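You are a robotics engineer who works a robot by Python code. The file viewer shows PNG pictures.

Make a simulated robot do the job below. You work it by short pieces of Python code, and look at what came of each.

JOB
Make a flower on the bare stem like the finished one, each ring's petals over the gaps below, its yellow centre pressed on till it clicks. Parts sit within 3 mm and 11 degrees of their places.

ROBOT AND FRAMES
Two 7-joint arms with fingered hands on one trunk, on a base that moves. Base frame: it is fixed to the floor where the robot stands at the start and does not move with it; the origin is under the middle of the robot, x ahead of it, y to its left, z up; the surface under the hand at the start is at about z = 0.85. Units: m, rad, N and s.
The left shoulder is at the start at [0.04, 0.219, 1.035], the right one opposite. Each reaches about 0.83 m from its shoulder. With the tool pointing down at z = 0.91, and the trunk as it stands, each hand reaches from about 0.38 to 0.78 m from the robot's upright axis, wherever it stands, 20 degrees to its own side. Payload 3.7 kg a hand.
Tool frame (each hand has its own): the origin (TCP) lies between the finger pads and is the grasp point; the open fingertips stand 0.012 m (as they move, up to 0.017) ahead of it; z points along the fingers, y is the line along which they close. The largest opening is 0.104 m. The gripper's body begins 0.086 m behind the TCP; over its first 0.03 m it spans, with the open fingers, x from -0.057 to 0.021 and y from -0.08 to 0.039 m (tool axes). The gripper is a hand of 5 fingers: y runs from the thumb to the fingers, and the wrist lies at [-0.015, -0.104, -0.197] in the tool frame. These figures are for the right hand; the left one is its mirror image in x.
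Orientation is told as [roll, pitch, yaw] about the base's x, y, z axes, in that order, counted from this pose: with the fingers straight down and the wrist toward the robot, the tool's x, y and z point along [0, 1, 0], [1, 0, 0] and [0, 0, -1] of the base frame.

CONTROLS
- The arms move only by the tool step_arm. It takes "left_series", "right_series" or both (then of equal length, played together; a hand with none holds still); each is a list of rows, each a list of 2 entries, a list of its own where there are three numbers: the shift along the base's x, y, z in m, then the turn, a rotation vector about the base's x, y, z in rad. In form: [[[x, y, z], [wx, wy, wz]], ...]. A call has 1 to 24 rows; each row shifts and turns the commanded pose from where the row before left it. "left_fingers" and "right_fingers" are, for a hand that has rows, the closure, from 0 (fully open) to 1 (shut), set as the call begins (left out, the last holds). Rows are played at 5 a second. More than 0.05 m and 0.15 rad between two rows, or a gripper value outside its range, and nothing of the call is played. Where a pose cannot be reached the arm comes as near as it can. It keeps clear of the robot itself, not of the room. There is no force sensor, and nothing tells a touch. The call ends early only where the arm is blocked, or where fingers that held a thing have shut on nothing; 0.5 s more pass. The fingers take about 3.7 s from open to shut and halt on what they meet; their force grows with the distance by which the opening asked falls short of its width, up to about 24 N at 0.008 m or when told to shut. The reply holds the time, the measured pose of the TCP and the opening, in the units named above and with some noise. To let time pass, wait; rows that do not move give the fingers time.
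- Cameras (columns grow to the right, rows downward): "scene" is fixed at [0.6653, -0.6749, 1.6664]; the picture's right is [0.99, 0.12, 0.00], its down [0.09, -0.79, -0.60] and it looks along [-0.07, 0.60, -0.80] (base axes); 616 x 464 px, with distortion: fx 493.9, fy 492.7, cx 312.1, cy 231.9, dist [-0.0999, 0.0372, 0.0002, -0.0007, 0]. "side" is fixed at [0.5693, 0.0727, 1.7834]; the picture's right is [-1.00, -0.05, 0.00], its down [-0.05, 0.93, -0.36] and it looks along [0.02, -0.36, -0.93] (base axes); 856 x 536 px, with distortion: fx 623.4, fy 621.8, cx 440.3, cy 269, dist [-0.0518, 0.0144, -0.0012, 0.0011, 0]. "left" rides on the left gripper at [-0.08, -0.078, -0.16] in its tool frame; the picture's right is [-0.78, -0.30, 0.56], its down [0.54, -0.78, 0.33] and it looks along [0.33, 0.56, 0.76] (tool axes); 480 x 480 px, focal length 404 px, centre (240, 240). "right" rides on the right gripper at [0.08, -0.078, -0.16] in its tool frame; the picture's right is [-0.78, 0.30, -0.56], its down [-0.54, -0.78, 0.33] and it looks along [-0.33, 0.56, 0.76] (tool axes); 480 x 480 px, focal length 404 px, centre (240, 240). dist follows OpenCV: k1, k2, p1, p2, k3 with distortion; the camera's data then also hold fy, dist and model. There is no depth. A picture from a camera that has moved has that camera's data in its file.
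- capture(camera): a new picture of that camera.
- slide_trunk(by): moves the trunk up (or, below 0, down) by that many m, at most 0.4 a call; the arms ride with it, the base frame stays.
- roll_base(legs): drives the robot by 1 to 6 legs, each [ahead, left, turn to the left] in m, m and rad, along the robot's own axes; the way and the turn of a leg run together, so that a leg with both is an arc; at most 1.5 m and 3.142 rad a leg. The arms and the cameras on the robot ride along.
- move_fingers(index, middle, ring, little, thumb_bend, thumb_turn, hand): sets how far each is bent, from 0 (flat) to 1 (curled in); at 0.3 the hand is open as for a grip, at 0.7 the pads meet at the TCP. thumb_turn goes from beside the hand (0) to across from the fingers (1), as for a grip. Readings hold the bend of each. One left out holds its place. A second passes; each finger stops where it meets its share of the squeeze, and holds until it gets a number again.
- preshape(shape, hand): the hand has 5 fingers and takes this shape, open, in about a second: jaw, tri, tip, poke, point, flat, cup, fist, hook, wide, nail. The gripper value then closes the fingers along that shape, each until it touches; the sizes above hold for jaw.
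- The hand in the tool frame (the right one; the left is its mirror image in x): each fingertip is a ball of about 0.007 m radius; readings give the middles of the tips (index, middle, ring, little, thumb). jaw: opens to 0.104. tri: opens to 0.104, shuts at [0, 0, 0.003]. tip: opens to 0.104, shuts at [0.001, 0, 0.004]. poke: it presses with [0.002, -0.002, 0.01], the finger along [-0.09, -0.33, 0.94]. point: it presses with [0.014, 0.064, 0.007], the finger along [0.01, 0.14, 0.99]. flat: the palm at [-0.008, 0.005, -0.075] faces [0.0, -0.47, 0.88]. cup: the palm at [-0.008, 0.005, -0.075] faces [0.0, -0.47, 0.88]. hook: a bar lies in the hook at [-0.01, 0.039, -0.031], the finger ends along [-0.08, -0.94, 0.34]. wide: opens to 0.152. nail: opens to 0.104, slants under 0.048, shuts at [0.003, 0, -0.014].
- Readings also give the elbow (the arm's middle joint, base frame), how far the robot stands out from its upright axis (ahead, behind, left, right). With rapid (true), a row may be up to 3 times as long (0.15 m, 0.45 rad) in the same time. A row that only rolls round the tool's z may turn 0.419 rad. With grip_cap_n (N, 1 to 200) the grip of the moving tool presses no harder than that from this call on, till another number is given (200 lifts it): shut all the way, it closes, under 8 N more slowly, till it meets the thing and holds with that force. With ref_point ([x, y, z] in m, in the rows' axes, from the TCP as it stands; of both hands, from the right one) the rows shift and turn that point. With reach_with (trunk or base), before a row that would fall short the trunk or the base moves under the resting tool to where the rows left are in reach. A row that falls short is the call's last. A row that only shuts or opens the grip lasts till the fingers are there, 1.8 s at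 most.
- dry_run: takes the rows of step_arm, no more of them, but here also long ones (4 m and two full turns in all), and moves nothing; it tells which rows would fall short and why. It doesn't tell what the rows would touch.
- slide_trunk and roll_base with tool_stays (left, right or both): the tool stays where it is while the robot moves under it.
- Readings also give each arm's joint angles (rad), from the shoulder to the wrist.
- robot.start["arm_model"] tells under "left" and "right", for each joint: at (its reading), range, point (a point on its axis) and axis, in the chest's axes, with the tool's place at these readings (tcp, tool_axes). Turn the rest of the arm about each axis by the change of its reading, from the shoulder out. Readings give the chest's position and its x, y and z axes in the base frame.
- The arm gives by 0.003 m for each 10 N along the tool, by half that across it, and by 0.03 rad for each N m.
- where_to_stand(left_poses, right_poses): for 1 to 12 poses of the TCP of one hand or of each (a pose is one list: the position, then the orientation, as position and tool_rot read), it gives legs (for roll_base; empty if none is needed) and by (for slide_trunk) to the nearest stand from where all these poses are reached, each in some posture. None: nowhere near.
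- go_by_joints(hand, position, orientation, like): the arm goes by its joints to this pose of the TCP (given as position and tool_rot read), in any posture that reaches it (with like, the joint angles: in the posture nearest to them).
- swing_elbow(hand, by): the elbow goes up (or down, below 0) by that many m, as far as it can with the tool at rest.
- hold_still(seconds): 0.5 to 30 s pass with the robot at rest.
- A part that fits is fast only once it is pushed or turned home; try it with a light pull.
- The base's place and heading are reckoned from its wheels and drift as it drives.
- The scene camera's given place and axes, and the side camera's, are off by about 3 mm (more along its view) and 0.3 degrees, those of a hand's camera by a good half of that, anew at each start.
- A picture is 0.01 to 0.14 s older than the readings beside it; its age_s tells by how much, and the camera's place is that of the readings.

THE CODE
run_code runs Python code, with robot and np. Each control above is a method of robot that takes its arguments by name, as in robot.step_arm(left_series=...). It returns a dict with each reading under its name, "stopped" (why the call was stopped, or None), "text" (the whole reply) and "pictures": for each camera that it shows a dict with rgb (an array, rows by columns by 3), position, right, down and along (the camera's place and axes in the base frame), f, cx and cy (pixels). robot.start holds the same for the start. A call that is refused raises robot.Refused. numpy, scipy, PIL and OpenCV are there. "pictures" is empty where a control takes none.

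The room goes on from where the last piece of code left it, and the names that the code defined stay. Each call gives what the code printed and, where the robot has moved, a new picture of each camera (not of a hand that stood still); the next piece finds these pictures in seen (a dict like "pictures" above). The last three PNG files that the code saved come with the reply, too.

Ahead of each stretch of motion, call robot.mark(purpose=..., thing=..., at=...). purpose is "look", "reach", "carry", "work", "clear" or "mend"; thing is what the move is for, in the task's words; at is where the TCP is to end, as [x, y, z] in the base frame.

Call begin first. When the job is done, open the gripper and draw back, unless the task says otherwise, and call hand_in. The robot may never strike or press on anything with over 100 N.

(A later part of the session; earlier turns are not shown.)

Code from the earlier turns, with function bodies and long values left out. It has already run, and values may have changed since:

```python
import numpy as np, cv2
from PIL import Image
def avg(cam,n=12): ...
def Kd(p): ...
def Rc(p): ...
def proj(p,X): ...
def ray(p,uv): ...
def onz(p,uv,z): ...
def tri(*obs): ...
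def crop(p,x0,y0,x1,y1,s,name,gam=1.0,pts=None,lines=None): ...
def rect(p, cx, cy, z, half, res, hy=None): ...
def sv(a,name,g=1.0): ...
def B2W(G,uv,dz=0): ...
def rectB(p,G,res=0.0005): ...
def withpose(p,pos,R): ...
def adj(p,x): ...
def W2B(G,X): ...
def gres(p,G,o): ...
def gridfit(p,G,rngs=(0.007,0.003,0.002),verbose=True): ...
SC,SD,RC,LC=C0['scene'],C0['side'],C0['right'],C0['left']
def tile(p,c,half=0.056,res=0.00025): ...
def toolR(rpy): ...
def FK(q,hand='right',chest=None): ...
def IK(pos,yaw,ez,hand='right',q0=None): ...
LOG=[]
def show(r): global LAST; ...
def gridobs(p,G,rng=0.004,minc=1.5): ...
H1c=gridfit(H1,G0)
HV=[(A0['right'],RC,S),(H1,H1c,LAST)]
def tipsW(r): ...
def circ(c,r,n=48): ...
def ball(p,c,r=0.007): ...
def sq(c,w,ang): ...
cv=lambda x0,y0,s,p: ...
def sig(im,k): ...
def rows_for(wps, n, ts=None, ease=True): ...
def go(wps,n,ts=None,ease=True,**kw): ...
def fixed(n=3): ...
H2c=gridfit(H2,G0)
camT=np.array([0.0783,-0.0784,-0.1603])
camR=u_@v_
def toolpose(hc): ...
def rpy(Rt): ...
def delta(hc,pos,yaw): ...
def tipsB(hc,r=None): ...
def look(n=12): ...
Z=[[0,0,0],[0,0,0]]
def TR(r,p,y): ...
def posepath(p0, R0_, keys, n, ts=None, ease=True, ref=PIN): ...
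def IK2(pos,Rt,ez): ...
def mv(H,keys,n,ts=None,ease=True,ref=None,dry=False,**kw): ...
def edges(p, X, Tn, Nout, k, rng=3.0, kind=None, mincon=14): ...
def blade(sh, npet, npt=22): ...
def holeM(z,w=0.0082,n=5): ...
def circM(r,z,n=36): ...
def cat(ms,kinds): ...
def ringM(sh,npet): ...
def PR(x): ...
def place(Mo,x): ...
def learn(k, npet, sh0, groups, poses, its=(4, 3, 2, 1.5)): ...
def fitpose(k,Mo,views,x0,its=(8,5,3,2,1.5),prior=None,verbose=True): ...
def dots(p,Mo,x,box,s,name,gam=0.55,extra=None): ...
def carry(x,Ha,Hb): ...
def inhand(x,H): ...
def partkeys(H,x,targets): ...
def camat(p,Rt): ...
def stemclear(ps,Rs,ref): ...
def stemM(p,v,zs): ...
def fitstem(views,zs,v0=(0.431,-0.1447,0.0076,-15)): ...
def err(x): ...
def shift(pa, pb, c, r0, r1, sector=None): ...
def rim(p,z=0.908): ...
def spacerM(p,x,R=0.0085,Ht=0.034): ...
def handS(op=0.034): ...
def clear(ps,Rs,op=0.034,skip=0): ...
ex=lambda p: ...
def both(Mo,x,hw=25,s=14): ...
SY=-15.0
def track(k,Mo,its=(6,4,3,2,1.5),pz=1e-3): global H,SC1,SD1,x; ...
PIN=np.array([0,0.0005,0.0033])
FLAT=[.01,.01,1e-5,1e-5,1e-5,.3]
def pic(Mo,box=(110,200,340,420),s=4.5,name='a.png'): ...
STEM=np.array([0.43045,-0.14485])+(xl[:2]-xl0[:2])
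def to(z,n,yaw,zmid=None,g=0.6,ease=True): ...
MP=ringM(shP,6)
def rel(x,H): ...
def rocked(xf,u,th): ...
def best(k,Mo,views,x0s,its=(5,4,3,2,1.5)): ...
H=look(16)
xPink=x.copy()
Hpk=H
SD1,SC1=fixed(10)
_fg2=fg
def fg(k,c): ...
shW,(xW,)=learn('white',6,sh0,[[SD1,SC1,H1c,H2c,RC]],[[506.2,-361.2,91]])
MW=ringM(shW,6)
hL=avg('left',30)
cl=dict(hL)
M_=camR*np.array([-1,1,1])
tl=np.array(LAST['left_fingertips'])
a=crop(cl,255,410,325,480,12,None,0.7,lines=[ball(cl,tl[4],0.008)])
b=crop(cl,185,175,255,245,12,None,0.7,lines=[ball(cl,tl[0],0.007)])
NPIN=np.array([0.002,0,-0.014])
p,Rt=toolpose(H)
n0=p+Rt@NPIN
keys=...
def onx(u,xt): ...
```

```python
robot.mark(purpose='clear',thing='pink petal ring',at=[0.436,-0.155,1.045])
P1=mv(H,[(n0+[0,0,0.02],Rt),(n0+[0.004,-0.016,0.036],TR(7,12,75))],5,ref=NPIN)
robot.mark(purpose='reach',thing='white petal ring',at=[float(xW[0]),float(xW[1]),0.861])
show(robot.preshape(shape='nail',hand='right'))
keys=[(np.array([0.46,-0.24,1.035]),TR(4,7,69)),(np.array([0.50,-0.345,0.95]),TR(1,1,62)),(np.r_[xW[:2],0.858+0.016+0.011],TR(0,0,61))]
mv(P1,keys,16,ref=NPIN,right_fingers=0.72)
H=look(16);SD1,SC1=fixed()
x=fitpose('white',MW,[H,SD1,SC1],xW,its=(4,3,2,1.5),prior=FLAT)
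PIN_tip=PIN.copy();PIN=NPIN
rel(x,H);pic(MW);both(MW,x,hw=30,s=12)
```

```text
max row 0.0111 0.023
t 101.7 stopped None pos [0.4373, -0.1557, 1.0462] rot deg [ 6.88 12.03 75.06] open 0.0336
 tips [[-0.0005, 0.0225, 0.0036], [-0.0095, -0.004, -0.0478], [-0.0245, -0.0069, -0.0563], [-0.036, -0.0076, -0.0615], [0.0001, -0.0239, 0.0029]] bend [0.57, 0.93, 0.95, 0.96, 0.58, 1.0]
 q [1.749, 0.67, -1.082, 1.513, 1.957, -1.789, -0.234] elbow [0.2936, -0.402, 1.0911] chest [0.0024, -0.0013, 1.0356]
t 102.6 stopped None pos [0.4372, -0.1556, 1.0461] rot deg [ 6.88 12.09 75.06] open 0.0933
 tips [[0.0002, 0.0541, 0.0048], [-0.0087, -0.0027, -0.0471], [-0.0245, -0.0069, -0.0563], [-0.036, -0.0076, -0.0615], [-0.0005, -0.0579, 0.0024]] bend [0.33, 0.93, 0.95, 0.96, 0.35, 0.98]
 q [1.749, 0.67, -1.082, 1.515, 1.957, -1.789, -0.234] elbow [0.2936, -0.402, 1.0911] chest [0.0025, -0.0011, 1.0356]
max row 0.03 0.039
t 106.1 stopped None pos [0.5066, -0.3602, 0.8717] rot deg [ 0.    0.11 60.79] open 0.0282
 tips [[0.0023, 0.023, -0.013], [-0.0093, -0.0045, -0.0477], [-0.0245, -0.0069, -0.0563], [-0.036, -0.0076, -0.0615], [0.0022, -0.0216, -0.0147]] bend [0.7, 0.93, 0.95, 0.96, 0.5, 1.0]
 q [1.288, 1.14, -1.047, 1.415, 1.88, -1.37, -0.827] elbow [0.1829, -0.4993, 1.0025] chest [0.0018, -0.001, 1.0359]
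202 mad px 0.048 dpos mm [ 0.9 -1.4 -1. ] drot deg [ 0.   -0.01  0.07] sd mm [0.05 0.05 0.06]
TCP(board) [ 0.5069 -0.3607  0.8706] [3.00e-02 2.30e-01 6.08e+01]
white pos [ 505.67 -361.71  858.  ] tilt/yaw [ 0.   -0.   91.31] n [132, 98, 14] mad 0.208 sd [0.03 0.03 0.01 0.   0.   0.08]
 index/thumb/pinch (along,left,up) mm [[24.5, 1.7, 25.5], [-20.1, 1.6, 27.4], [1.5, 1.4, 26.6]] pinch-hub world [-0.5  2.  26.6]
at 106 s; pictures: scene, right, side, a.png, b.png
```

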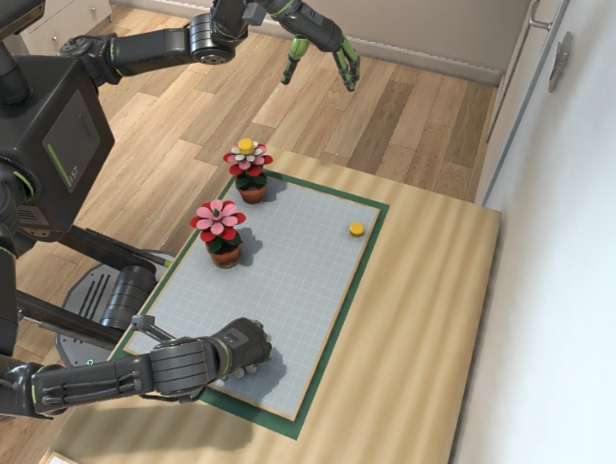

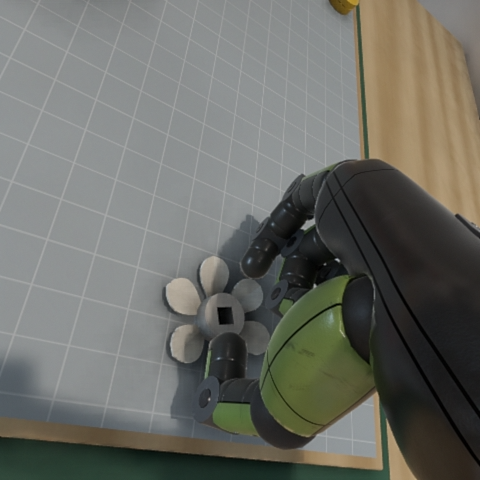

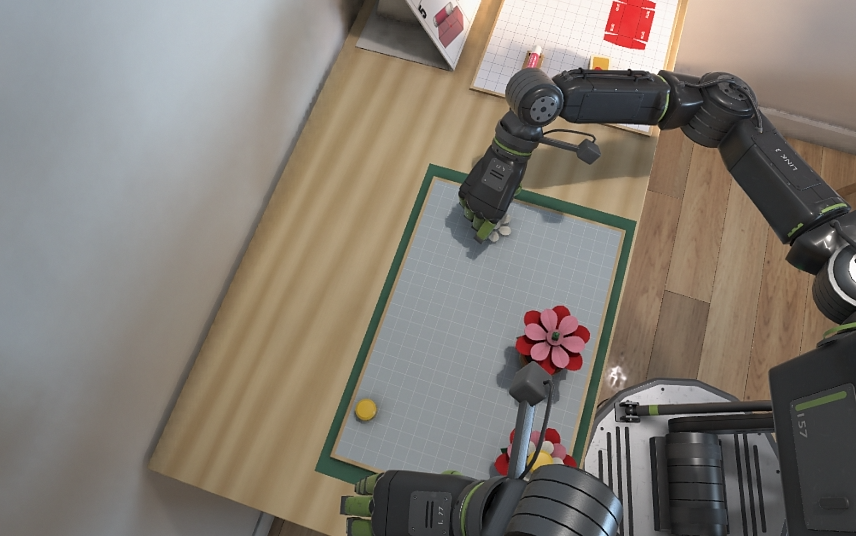

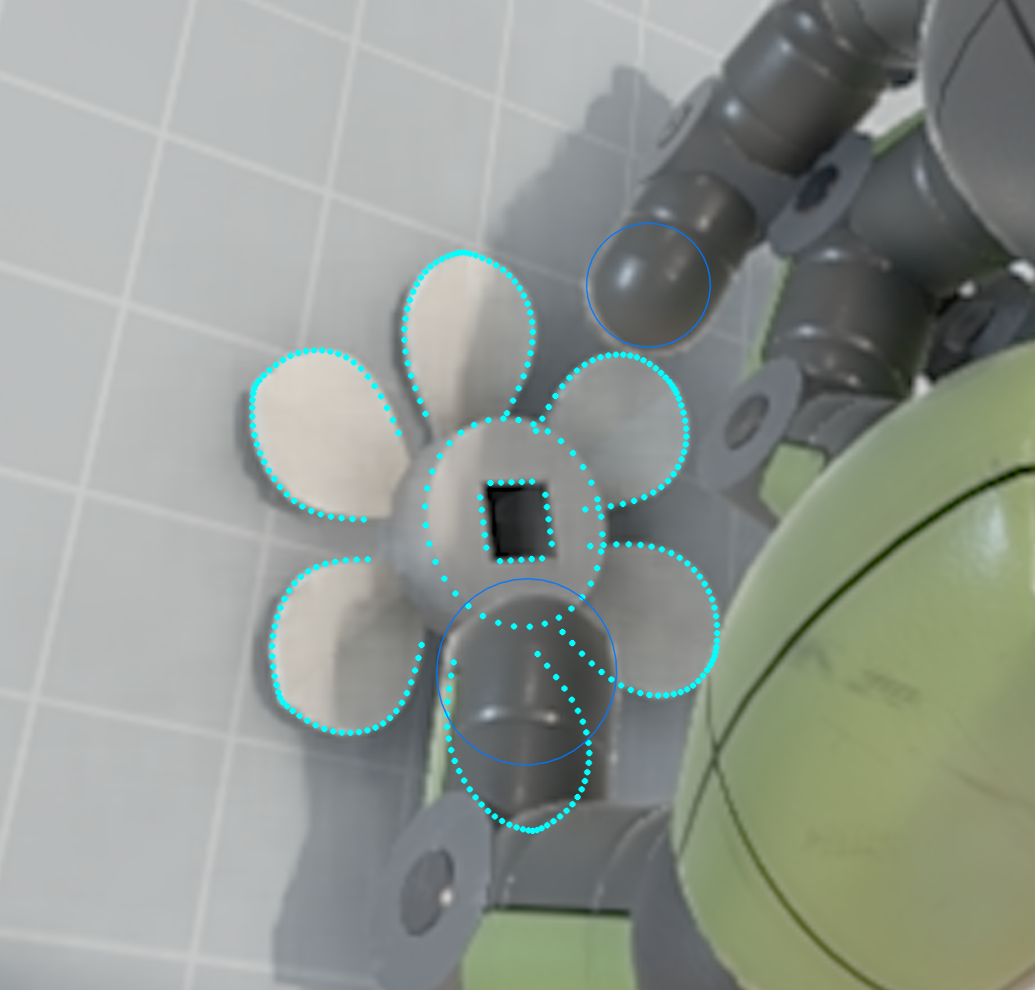

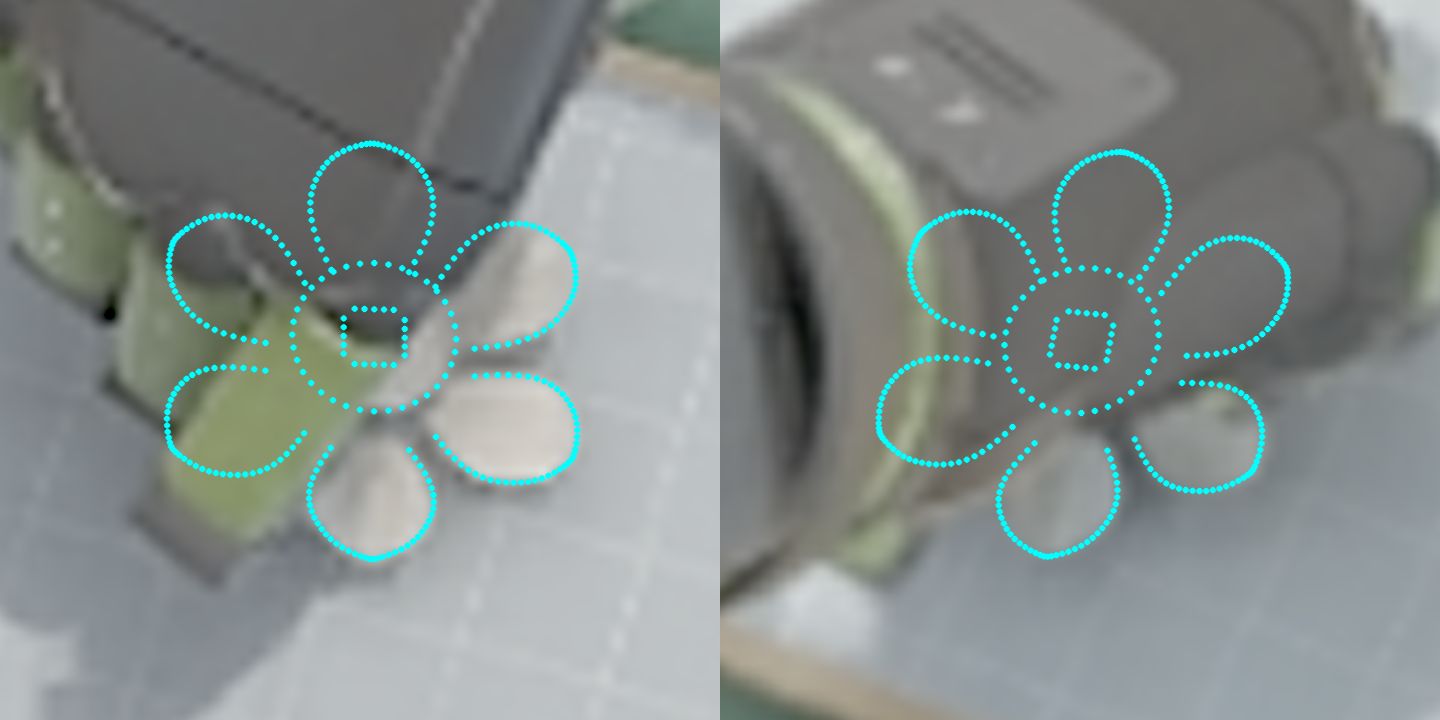

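```python
for u in [(250,292),(255,338),(212,325),(262,310),(240,240),(150,250),(182,295),(219,275)]: print(u,H['rgb'][u[1],u[0]].round())
def fg(k,c):
    if k=='white':
        r,g,b=c[...,0],c[...,1],c[...,2];s=r+g+b+10
        return (s>150)&((r-b)/s>WT)&((r-b)/s<0.07)&((r-g)/s<0.035)&((r-g)/s>-0.015)
    return _fg2(k,c)
WT=-0.018
x=fitpose('white',MW,[H],xW,its=(4,3,2,1.5),prior=FLAT)
WT=-0.008
shW,(xW,)=learn('white',6,shW,[[SD,SC,H1c,H2c,H]],[[505.8,-361.6,91.3]]);MW=ringM(shW,6)
WT=-0.018
x=fitpose('white',MW,[H],xW,its=(4,3,2,1.5),prior=FLAT);rel(x,H)
xp=fitpose('pink',MP,[SD1,SC1],xPink,its=(3,2,1.5));xp2=fitpose('pink',MP,[Hpk,SD1,SC1],xPink,its=(3,2,1.5))
pic(MW)
```

```text
(250, 292) [87. 91. 90.]
(255, 338) [83. 83. 80.]
(212, 325) [95. 94. 92.]
(262, 310) [53. 58. 61.]
(240, 240) [82. 89. 93.]
(150, 250) [146. 149. 149.]
(182, 295) [172. 164. 150.]
(219, 275) [101. 100.  96.]
white pos [ 505.98 -361.69  858.  ] tilt/yaw [ 0.   -0.   91.36] n [169] mad 0.238 sd [0.03 0.02 0.01 0.   0.   0.07]
white shape [30.91  2.98  6.09  7.99  8.29  7.19  5.11  2.45  2.39  5.28  6.91  7.23
  6.68] poses [ 505.97 -361.64   91.42] mad 0.13474467997148085 [265, 247, 76, 123, 189]
white pos [ 505.94 -361.65  858.  ] tilt/yaw [ 0.   -0.   91.47] n [167] mad 0.194 sd [0.02 0.02 0.01 0.   0.   0.06]
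 index/thumb/pinch (along,left,up) mm [[24.3, 1.9, 25.5], [-20.3, 1.8, 27.4], [1.3, 1.6, 26.6]] pinch-hub world [-0.8  2.  26.6]
pink pos [ 429.61 -144.84  975.82] tilt/yaw [  0.42   0.48 165.06] n [286, 228] mad 0.129 sd [0.04 0.04 0.08 0.18 0.19 0.06]
pink pos [ 429.64 -144.88  975.96] tilt/yaw [7.0000e-01 7.0000e-02 1.6506e+02] n [232, 287, 228] mad 0.16 sd [0.02 0.02 0.05 0.12 0.14 0.04]
at 106 s; pictures: a.png
```

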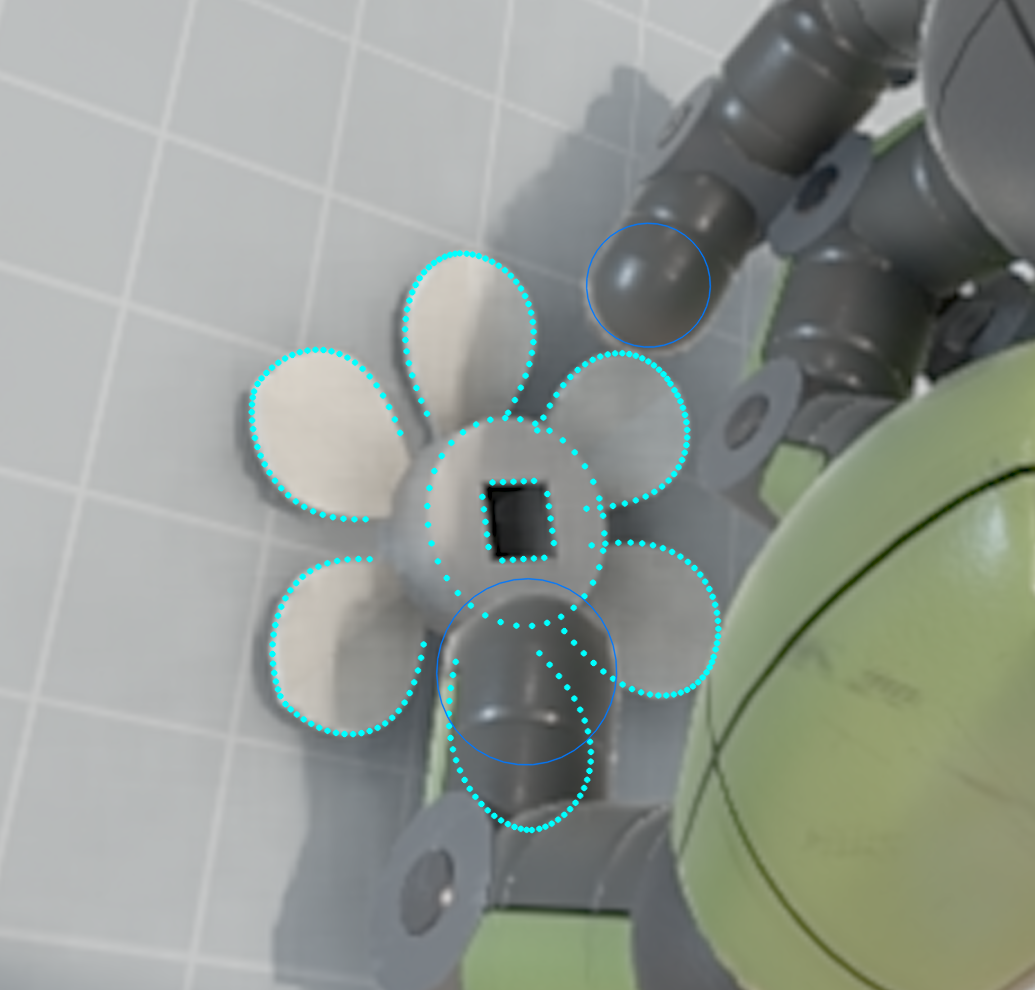

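```python
go([[0.0006,-0.0016,-0.0107,0,0,0]],4)
H=look(16)
x=fitpose('white',MW,[H],x,its=(4,3,2,1.5),prior=FLAT);rel(x,H);pic(MW)
```

```text
t 107.2 stopped None pos [0.5086, -0.3624, 0.8593] rot deg [ 0.    0.11 60.79] open 0.0282
 tips [[0.0023, 0.023, -0.013], [-0.0093, -0.0045, -0.0477], [-0.0245, -0.0069, -0.0563], [-0.036, -0.0076, -0.0615], [0.0022, -0.0216, -0.0147]] bend [0.7, 0.93, 0.95, 0.96, 0.5, 1.0]
 q [1.262, 1.141, -1.047, 1.408, 1.88, -1.349, -0.848] elbow [0.1849, -0.5003, 1.0012] chest [0.0018, -0.001, 1.0359]
186 mad px 0.053 dpos mm [ 0.6 -2.1  0. ] drot deg [-0.    0.03 -0.07] sd mm [0.05 0.05 0.06]
TCP(board) [ 0.5077 -0.3629  0.8587] [2.00e-02 2.20e-01 6.08e+01]
white pos [ 505.88 -361.65  858.01] tilt/yaw [ 0.  -0.  91.1] n [128] mad 0.233 sd [0.03 0.02 0.01 0.   0.   0.09]
 index/thumb/pinch (along,left,up) mm [[22.9, 0.1, 13.6], [-21.7, -0.0, 15.5], [-0.1, -0.2, 14.7]] pinch-hub world [ 0.1 -0.2 14.7]
at 107 s; pictures: scene, right, side, a.png
```

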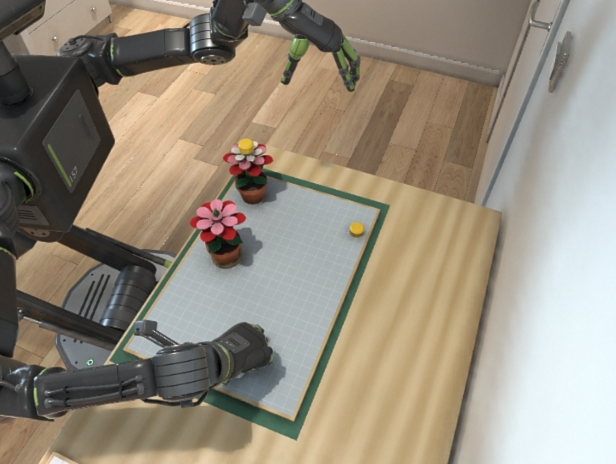

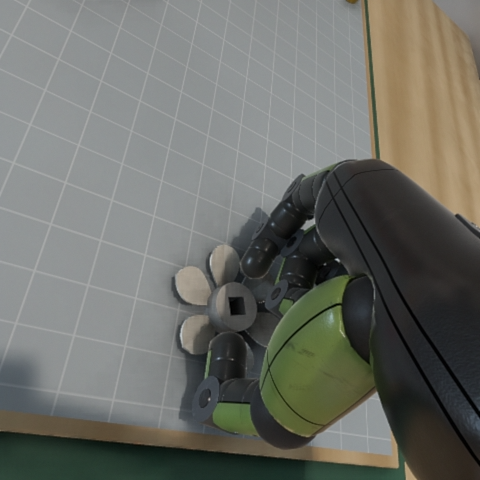

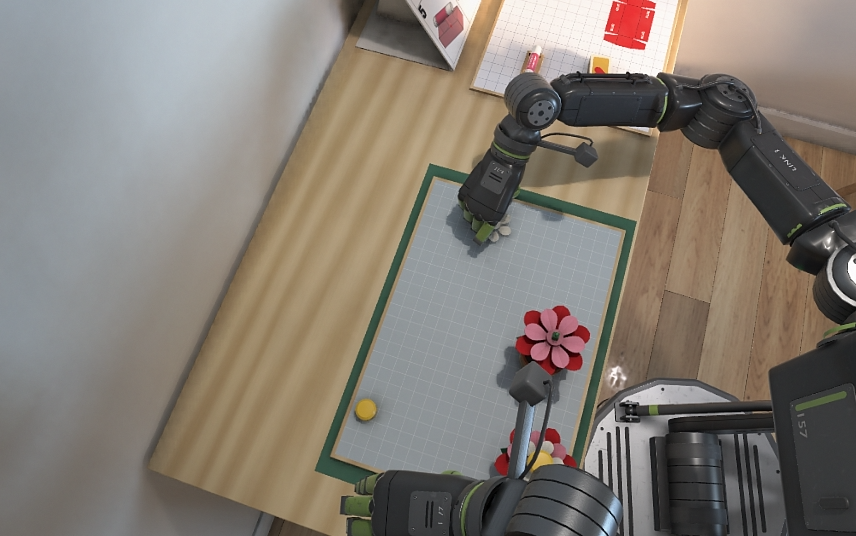

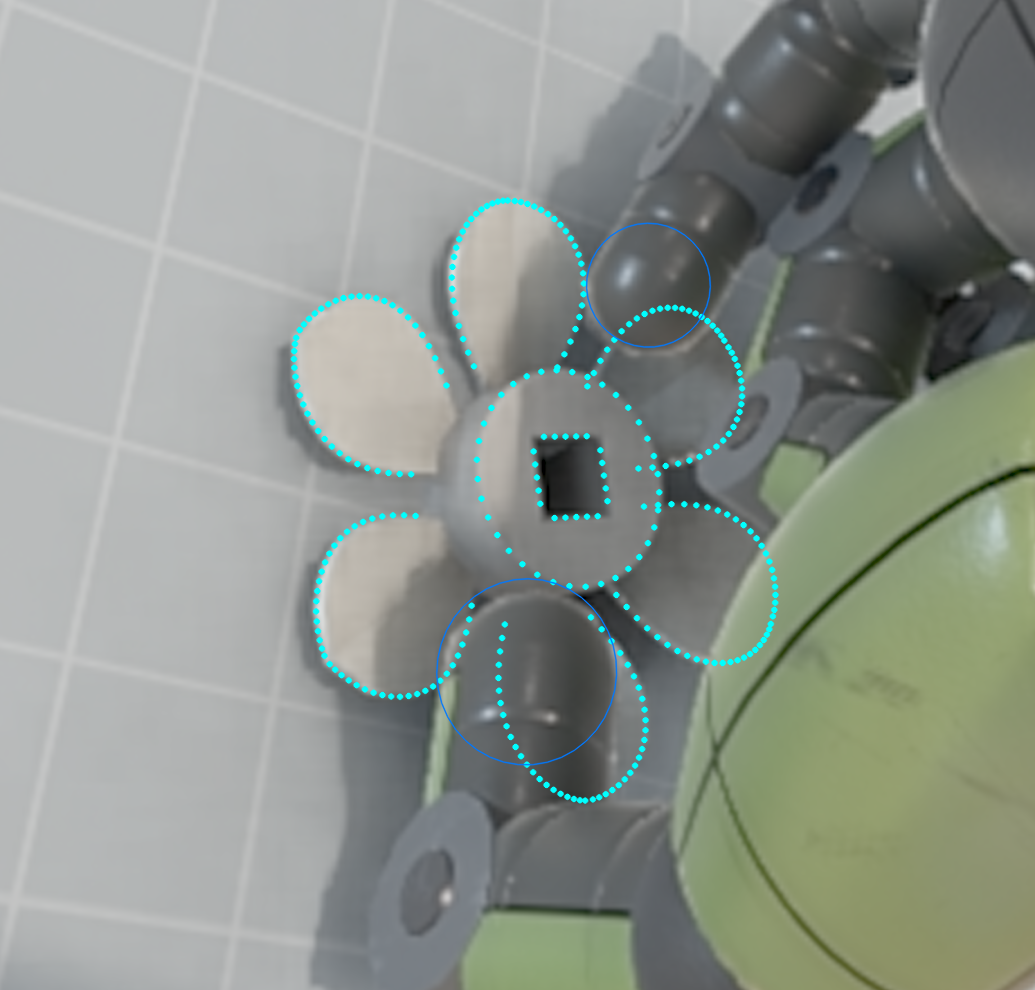

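```python
r=robot.step_arm(right_series=[[[0,0,0.0005],[0,0,0]],[[0,0,0.0005],[0,0,0]]]+[Z]*5,right_fingers=1.0,grip_cap_n=6);show(r)
H=look(16)
x=fitpose('white',MW,[H],x,its=(4,3,2,1.5),prior=[.01,.01,3e-4,.1,.1,.3]);rel(x,H);pic(MW)
```

```text
t 109.6 stopped None pos [0.5085, -0.3622, 0.8625] rot deg [ 0.    0.11 60.79] open 0.0146
 tips [[0.0036, 0.0153, -0.013], [-0.0089, -0.0026, -0.0587], [-0.0255, -0.005, -0.0643], [-0.0372, -0.0064, -0.0694], [0.0032, -0.0162, -0.0147]] bend [0.73, 1.0, 1.0, 1.0, 0.5, 1.0]
 q [1.265, 1.14, -1.045, 1.407, 1.878, -1.354, -0.846] elbow [0.1836, -0.4995, 0.9979] chest [0.0018, -0.001, 1.0359]
194 mad px 0.047 dpos mm [ 1.6 -1.8 -1.5] drot deg [ 0.06 -0.12 -0.01] sd mm [0.05 0.05 0.06]
TCP(board) [ 0.508  -0.3631  0.8608] [2.000e-02 2.300e-01 6.079e+01]
white pos [ 505.77 -363.45  859.54] tilt/yaw [-0.68  0.2  90.18] n [138] mad 0.224 sd [0.21 0.08 0.29 0.21 0.19 0.1 ]
 index/thumb/pinch (along,left,up) mm [[16.6, 1.8, 14.4], [-14.9, 1.4, 15.9], [1.3, 0.2, 15.3]] pinch-hub world [ 0.5  1.4 15.3]
at 110 s; pictures: scene, right, side, a.png
```

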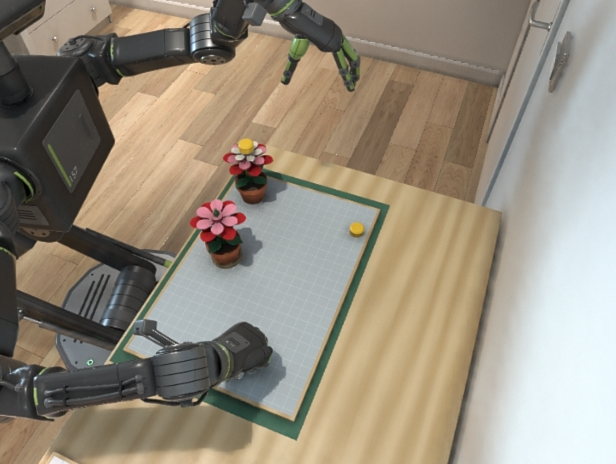

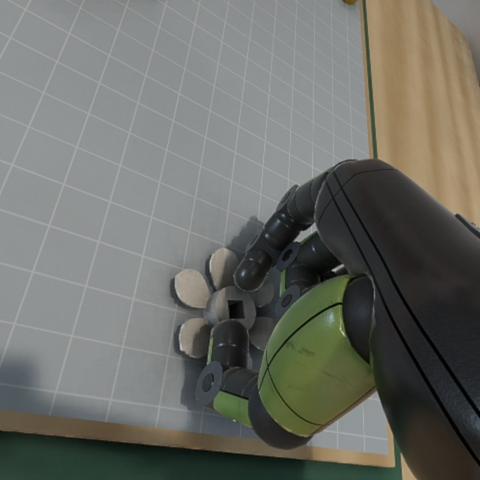

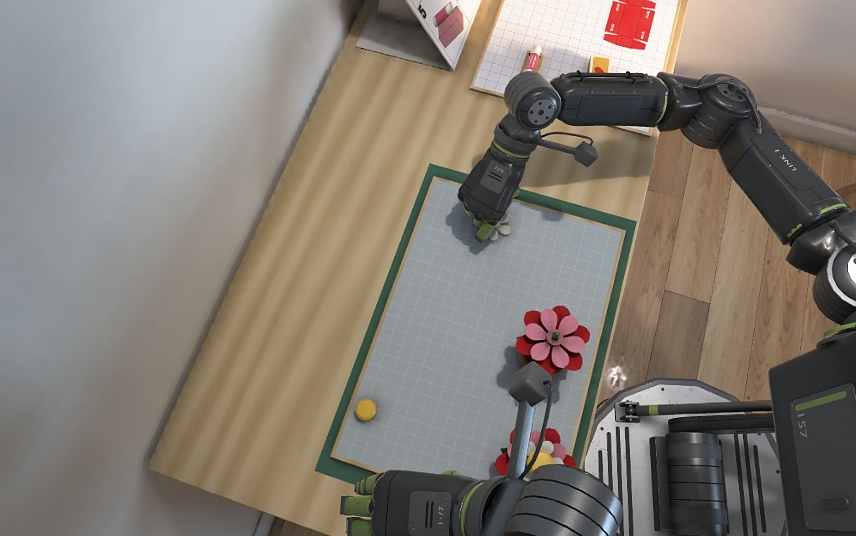

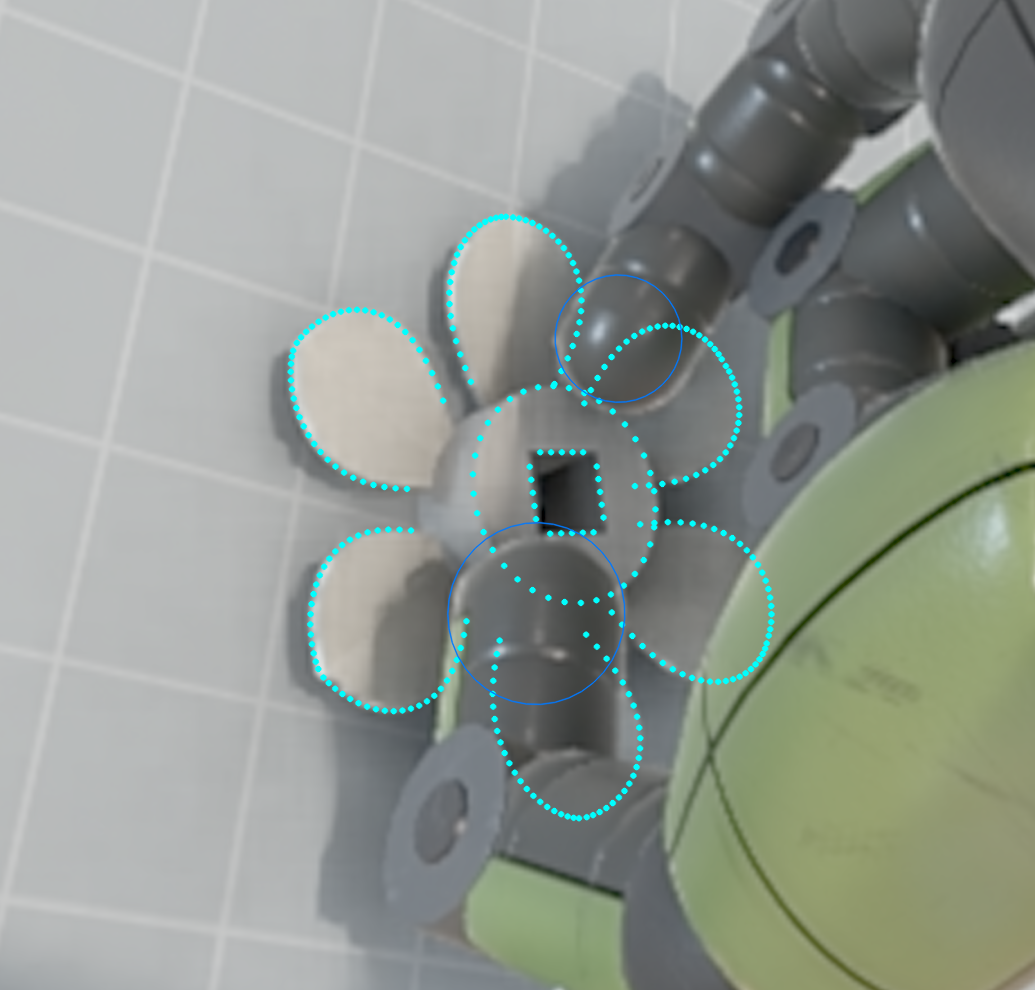

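```python
robot.mark(purpose='carry',thing='white petal ring',at=[float(STEM[0]),float(STEM[1]),0.989])
rows=[[[0,0,d],[0,0,0]] for d in(0.001,0.0015,0.0025,0.004,0.006,0.005)]
r=robot.step_arm(right_series=rows);show(r)
Hp=H;H=look(16);SD1,SC1=fixed()
x1=fitpose('white',MW,[H],carry(x,Hp,H),its=(6,4,3,2,1.5),prior=[.01,.01,1e-3,.2,.2,.3])
x=fitpose('white',MW,[H,SD1,SC1],x1,its=(2,1.5),prior=[.01,.01,1e-3,.2,.2,.3]);inhand(x,H);rel(x,H);pic(MW);both(MW,x,hw=30,s=12)
```

```text
t 111.1 stopped None pos [0.5089, -0.3634, 0.883] rot deg [ 0.    0.11 60.79] open 0.0146
 tips [[0.0036, 0.0153, -0.013], [-0.0093, -0.0014, -0.0593], [-0.0255, -0.005, -0.0643], [-0.0372, -0.0064, -0.0694], [0.0032, -0.0162, -0.0147]] bend [0.73, 1.0, 1.0, 1.0, 0.5, 1.0]
 q [1.306, 1.133, -1.03, 1.396, 1.876, -1.403, -0.824] elbow [0.1855, -0.4988, 1.0065] chest [0.0018, -0.0009, 1.0359]
226 mad px 0.042 dpos mm [ 1.4 -2.1 -1.5] drot deg [-0.05 -0.02  0.01] sd mm [0.05 0.05 0.06]
TCP(board) [ 0.5082 -0.3637  0.8817] [ 0.    0.22 60.76]
white pos [ 505.05 -364.32  881.76] tilt/yaw [-1.09  0.81 90.18] n [151] mad 0.188 sd [0.18 0.06 0.25 0.2  0.14 0.08]
white pos [ 506.31 -363.89  879.95] tilt/yaw [-3.300e-01 -2.000e-02  9.026e+01] n [148, 97, 59] mad 0.339 sd [0.09 0.04 0.13 0.18 0.11 0.08]
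 in hand: pos [ 1.53 -1.12  1.79] axis [ 0.003  0.001 -1.   ] x [0.492 0.87  0.002]
 index/thumb/pinch (along,left,up) mm [[16.4, 2.0, 14.8], [-15.1, 1.6, 16.5], [1.1, 0.4, 15.8]] pinch-hub world [ 0.2  1.3 15.8]
at 111 s; pictures: scene, right, side, a.png, b.png
```

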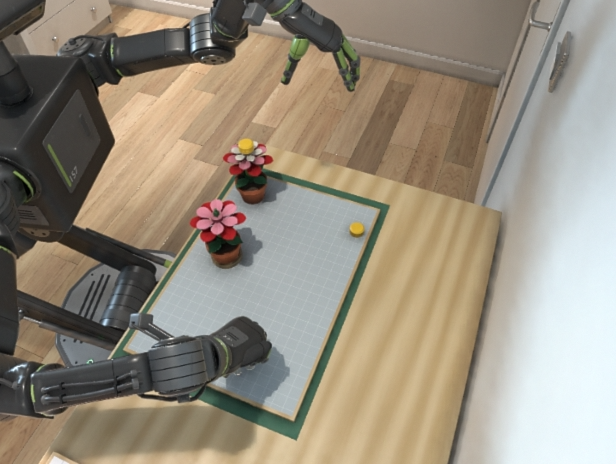

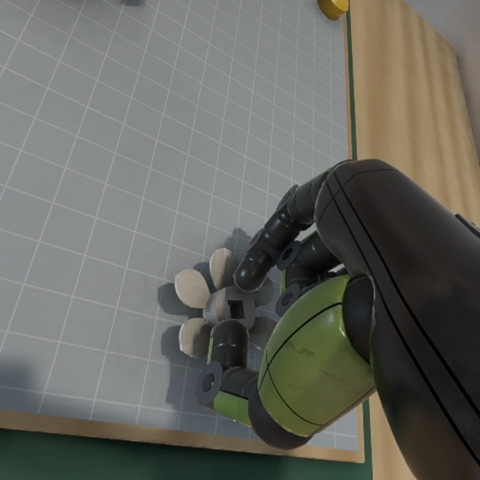

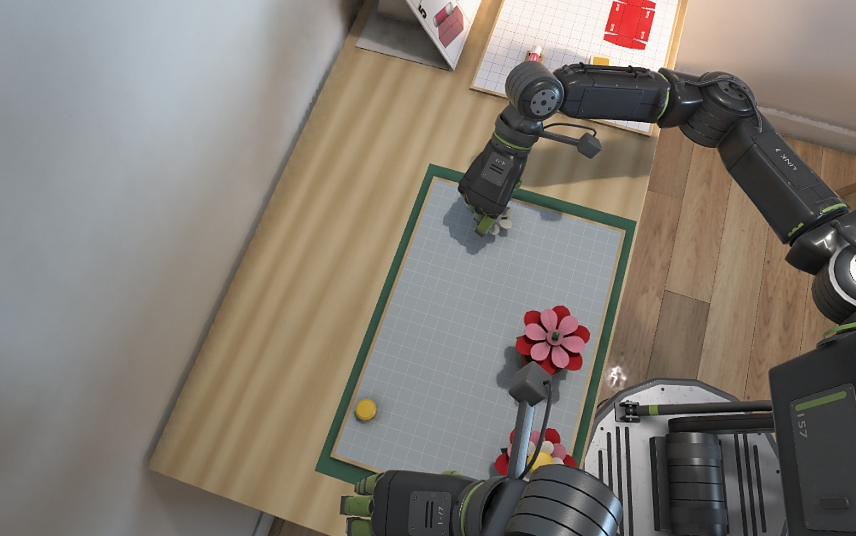

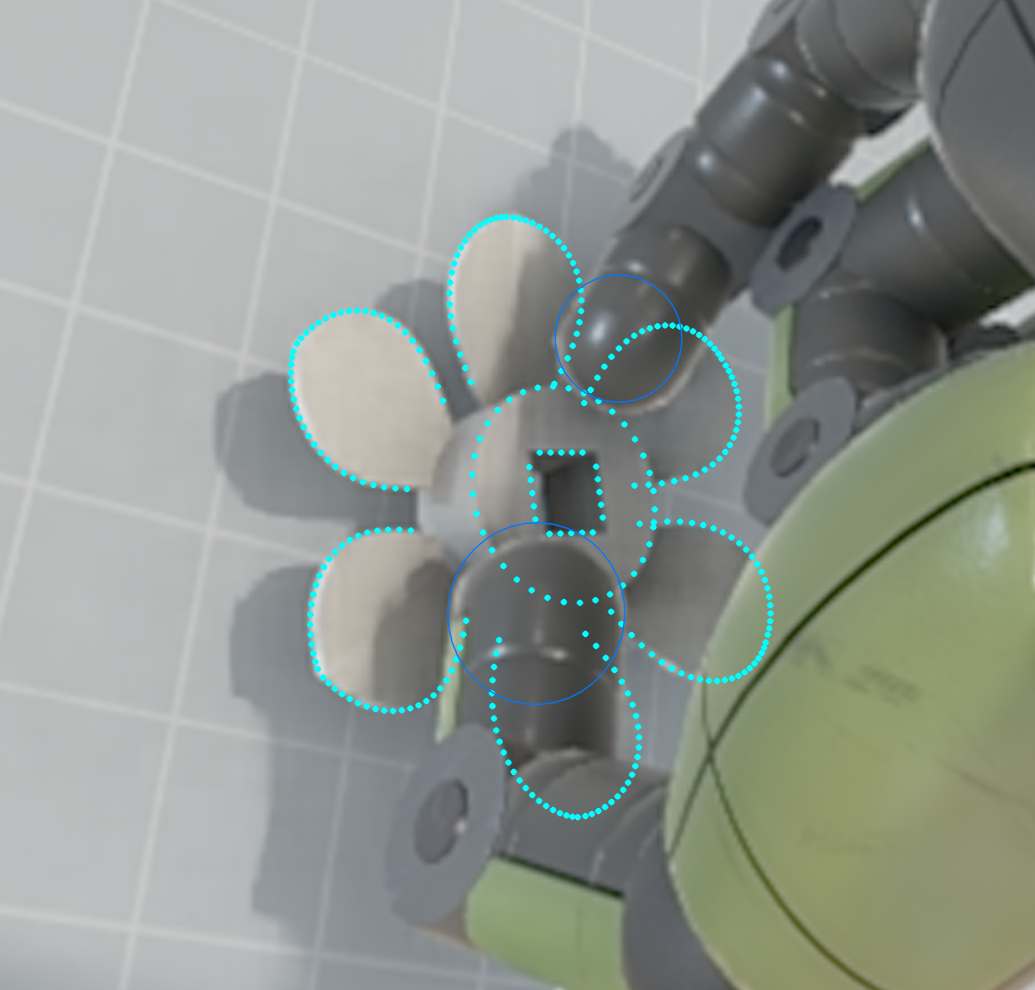

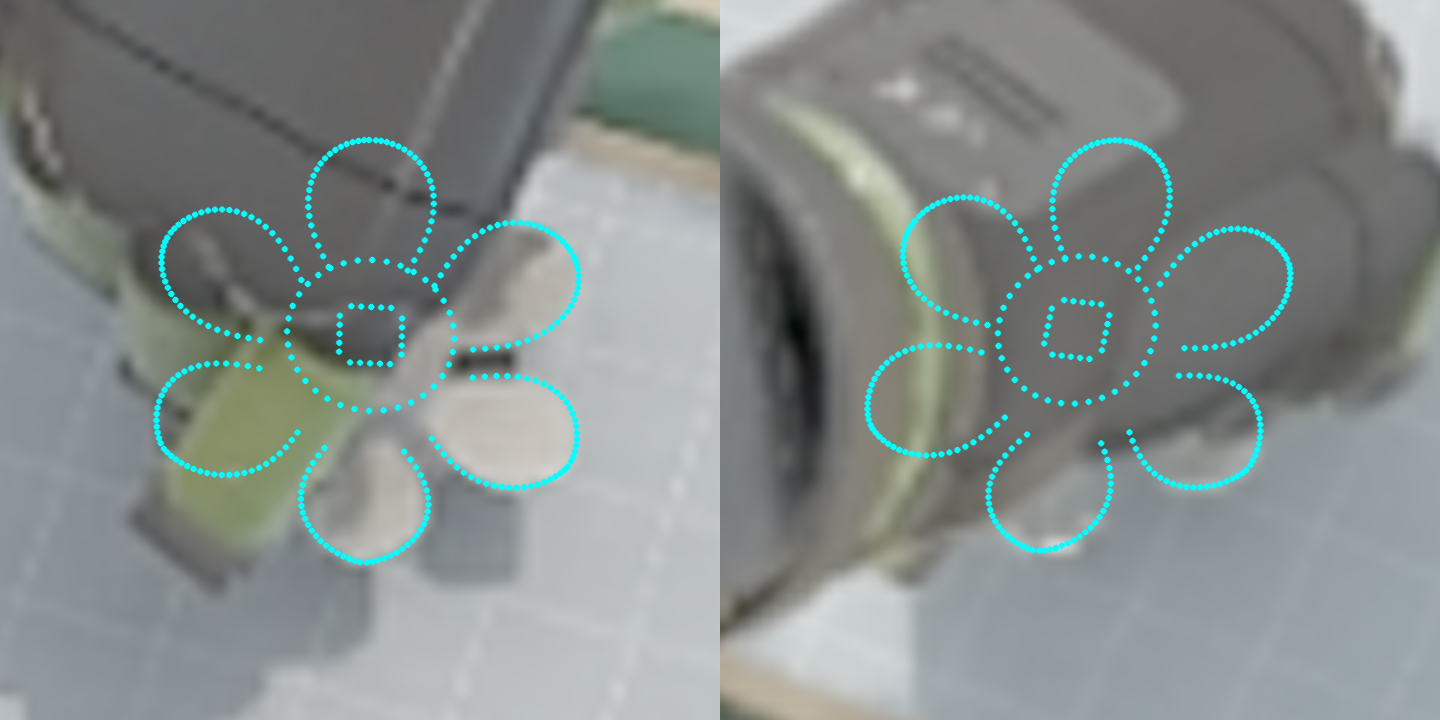

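```python
STEM=np.array(STEM,float);STEM[0]=0.42978;STEM[1]=-0.14485
keys,ref=partkeys(H,x,[(0.498,-0.342,0.95,87),(0.468,-0.255,1.013,81),(0.442,-0.18,1.021,76.5),(STEM[0],STEM[1],1.011,SY+90)])
ps,Rs=mv(H,keys,16,ref=ref,dry=True)
ring=np.array([p+R@ref for p,R in zip(ps,Rs)]);print(np.c_[np.linalg.norm(ring[:,:2]-STEM[:2],axis=1),ring[:,2]].round(3).T)
mv(H,keys,16,ref=ref)
track('white',MW);rel(x,H);pic(MW);both(MW,x,hw=40,s=9)
```

```text
max row 0.0305 0.027
   stem thumb step 16 gap 0.01
   spacer thumb step 16 gap 0.039
   red thumb step 16 gap 0.029
   pink thumb step 16 gap 0.017
every row is in reach
right fingertips at the last pose, as now bent (base frame): [[0.44, -0.132, 1.027], [0.437, -0.153, 1.073], [0.446, -0.166, 1.079], [0.454, -0.175, 1.084], [0.418, -0.155, 1.029]]
[[0.232 0.231 0.229 0.225 0.219 0.21  0.195 0.174 0.148 0.122 0.096 0.071
  0.048 0.029 0.015 0.005 0.   ]
 [0.88  0.886 0.897 0.912 0.93  0.948 0.967 0.986 1.002 1.012 1.016 1.019
  1.021 1.02  1.017 1.013 1.011]]
max row 0.0305 0.027
t 114.8 stopped None pos [0.4301, -0.145, 1.013] rot deg [ 0.11 -0.17 45.61] open 0.0148
 tips [[0.0036, 0.0153, -0.013], [-0.0093, -0.0014, -0.0593], [-0.0255, -0.005, -0.0643], [-0.0372, -0.0064, -0.0694], [0.0014, -0.0168, -0.0133]] bend [0.73, 1.0, 1.0, 1.0, 0.5, 1.0]
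 q [1.669, 0.901, -1.072, 1.976, 1.658, -1.456, 0.33] elbow [0.251, -0.4584, 1.0701] chest [0.0022, -0.0017, 1.0366]
179 mad px 0.07 dpos mm [ 0.3 -3.3 -1.1] drot deg [-0.07 -0.11  0.09] sd mm [0.11 0.12 0.11]
TCP(board) [ 0.4302 -0.1462  1.0129] [ 0.07 -0.1  45.71]
white pos [ 428.26 -146.04 1011.69] tilt/yaw [ 1.42 -1.5  77.19] n [147] mad 0.217 sd [0.19 0.06 0.21 0.27 0.28 0.16]
white pos [ 428.86 -146.06 1010.99] tilt/yaw [ 1.28 -2.08 77.05] n [147, 86, 145] mad 0.272 sd [0.05 0.05 0.06 0.2  0.17 0.11]
 in hand: pos [ 1.01 -0.81  1.89] axis [ 0.012 -0.04  -0.999] x [ 0.52   0.854 -0.028]
 off stem mm [-0.92 -1.21] z 1011.0 tilt [ 1.28 -2.08] yaw err 2.05
 index/thumb/pinch (along,left,up) mm [[16.7, 2.4, 14.3], [-15.4, 0.2, 15.8], [1.4, 0.8, 15.9]] pinch-hub world [-0.1  1.2 15.9]
at 115 s; pictures: scene, right, side, a.png, b.png
```

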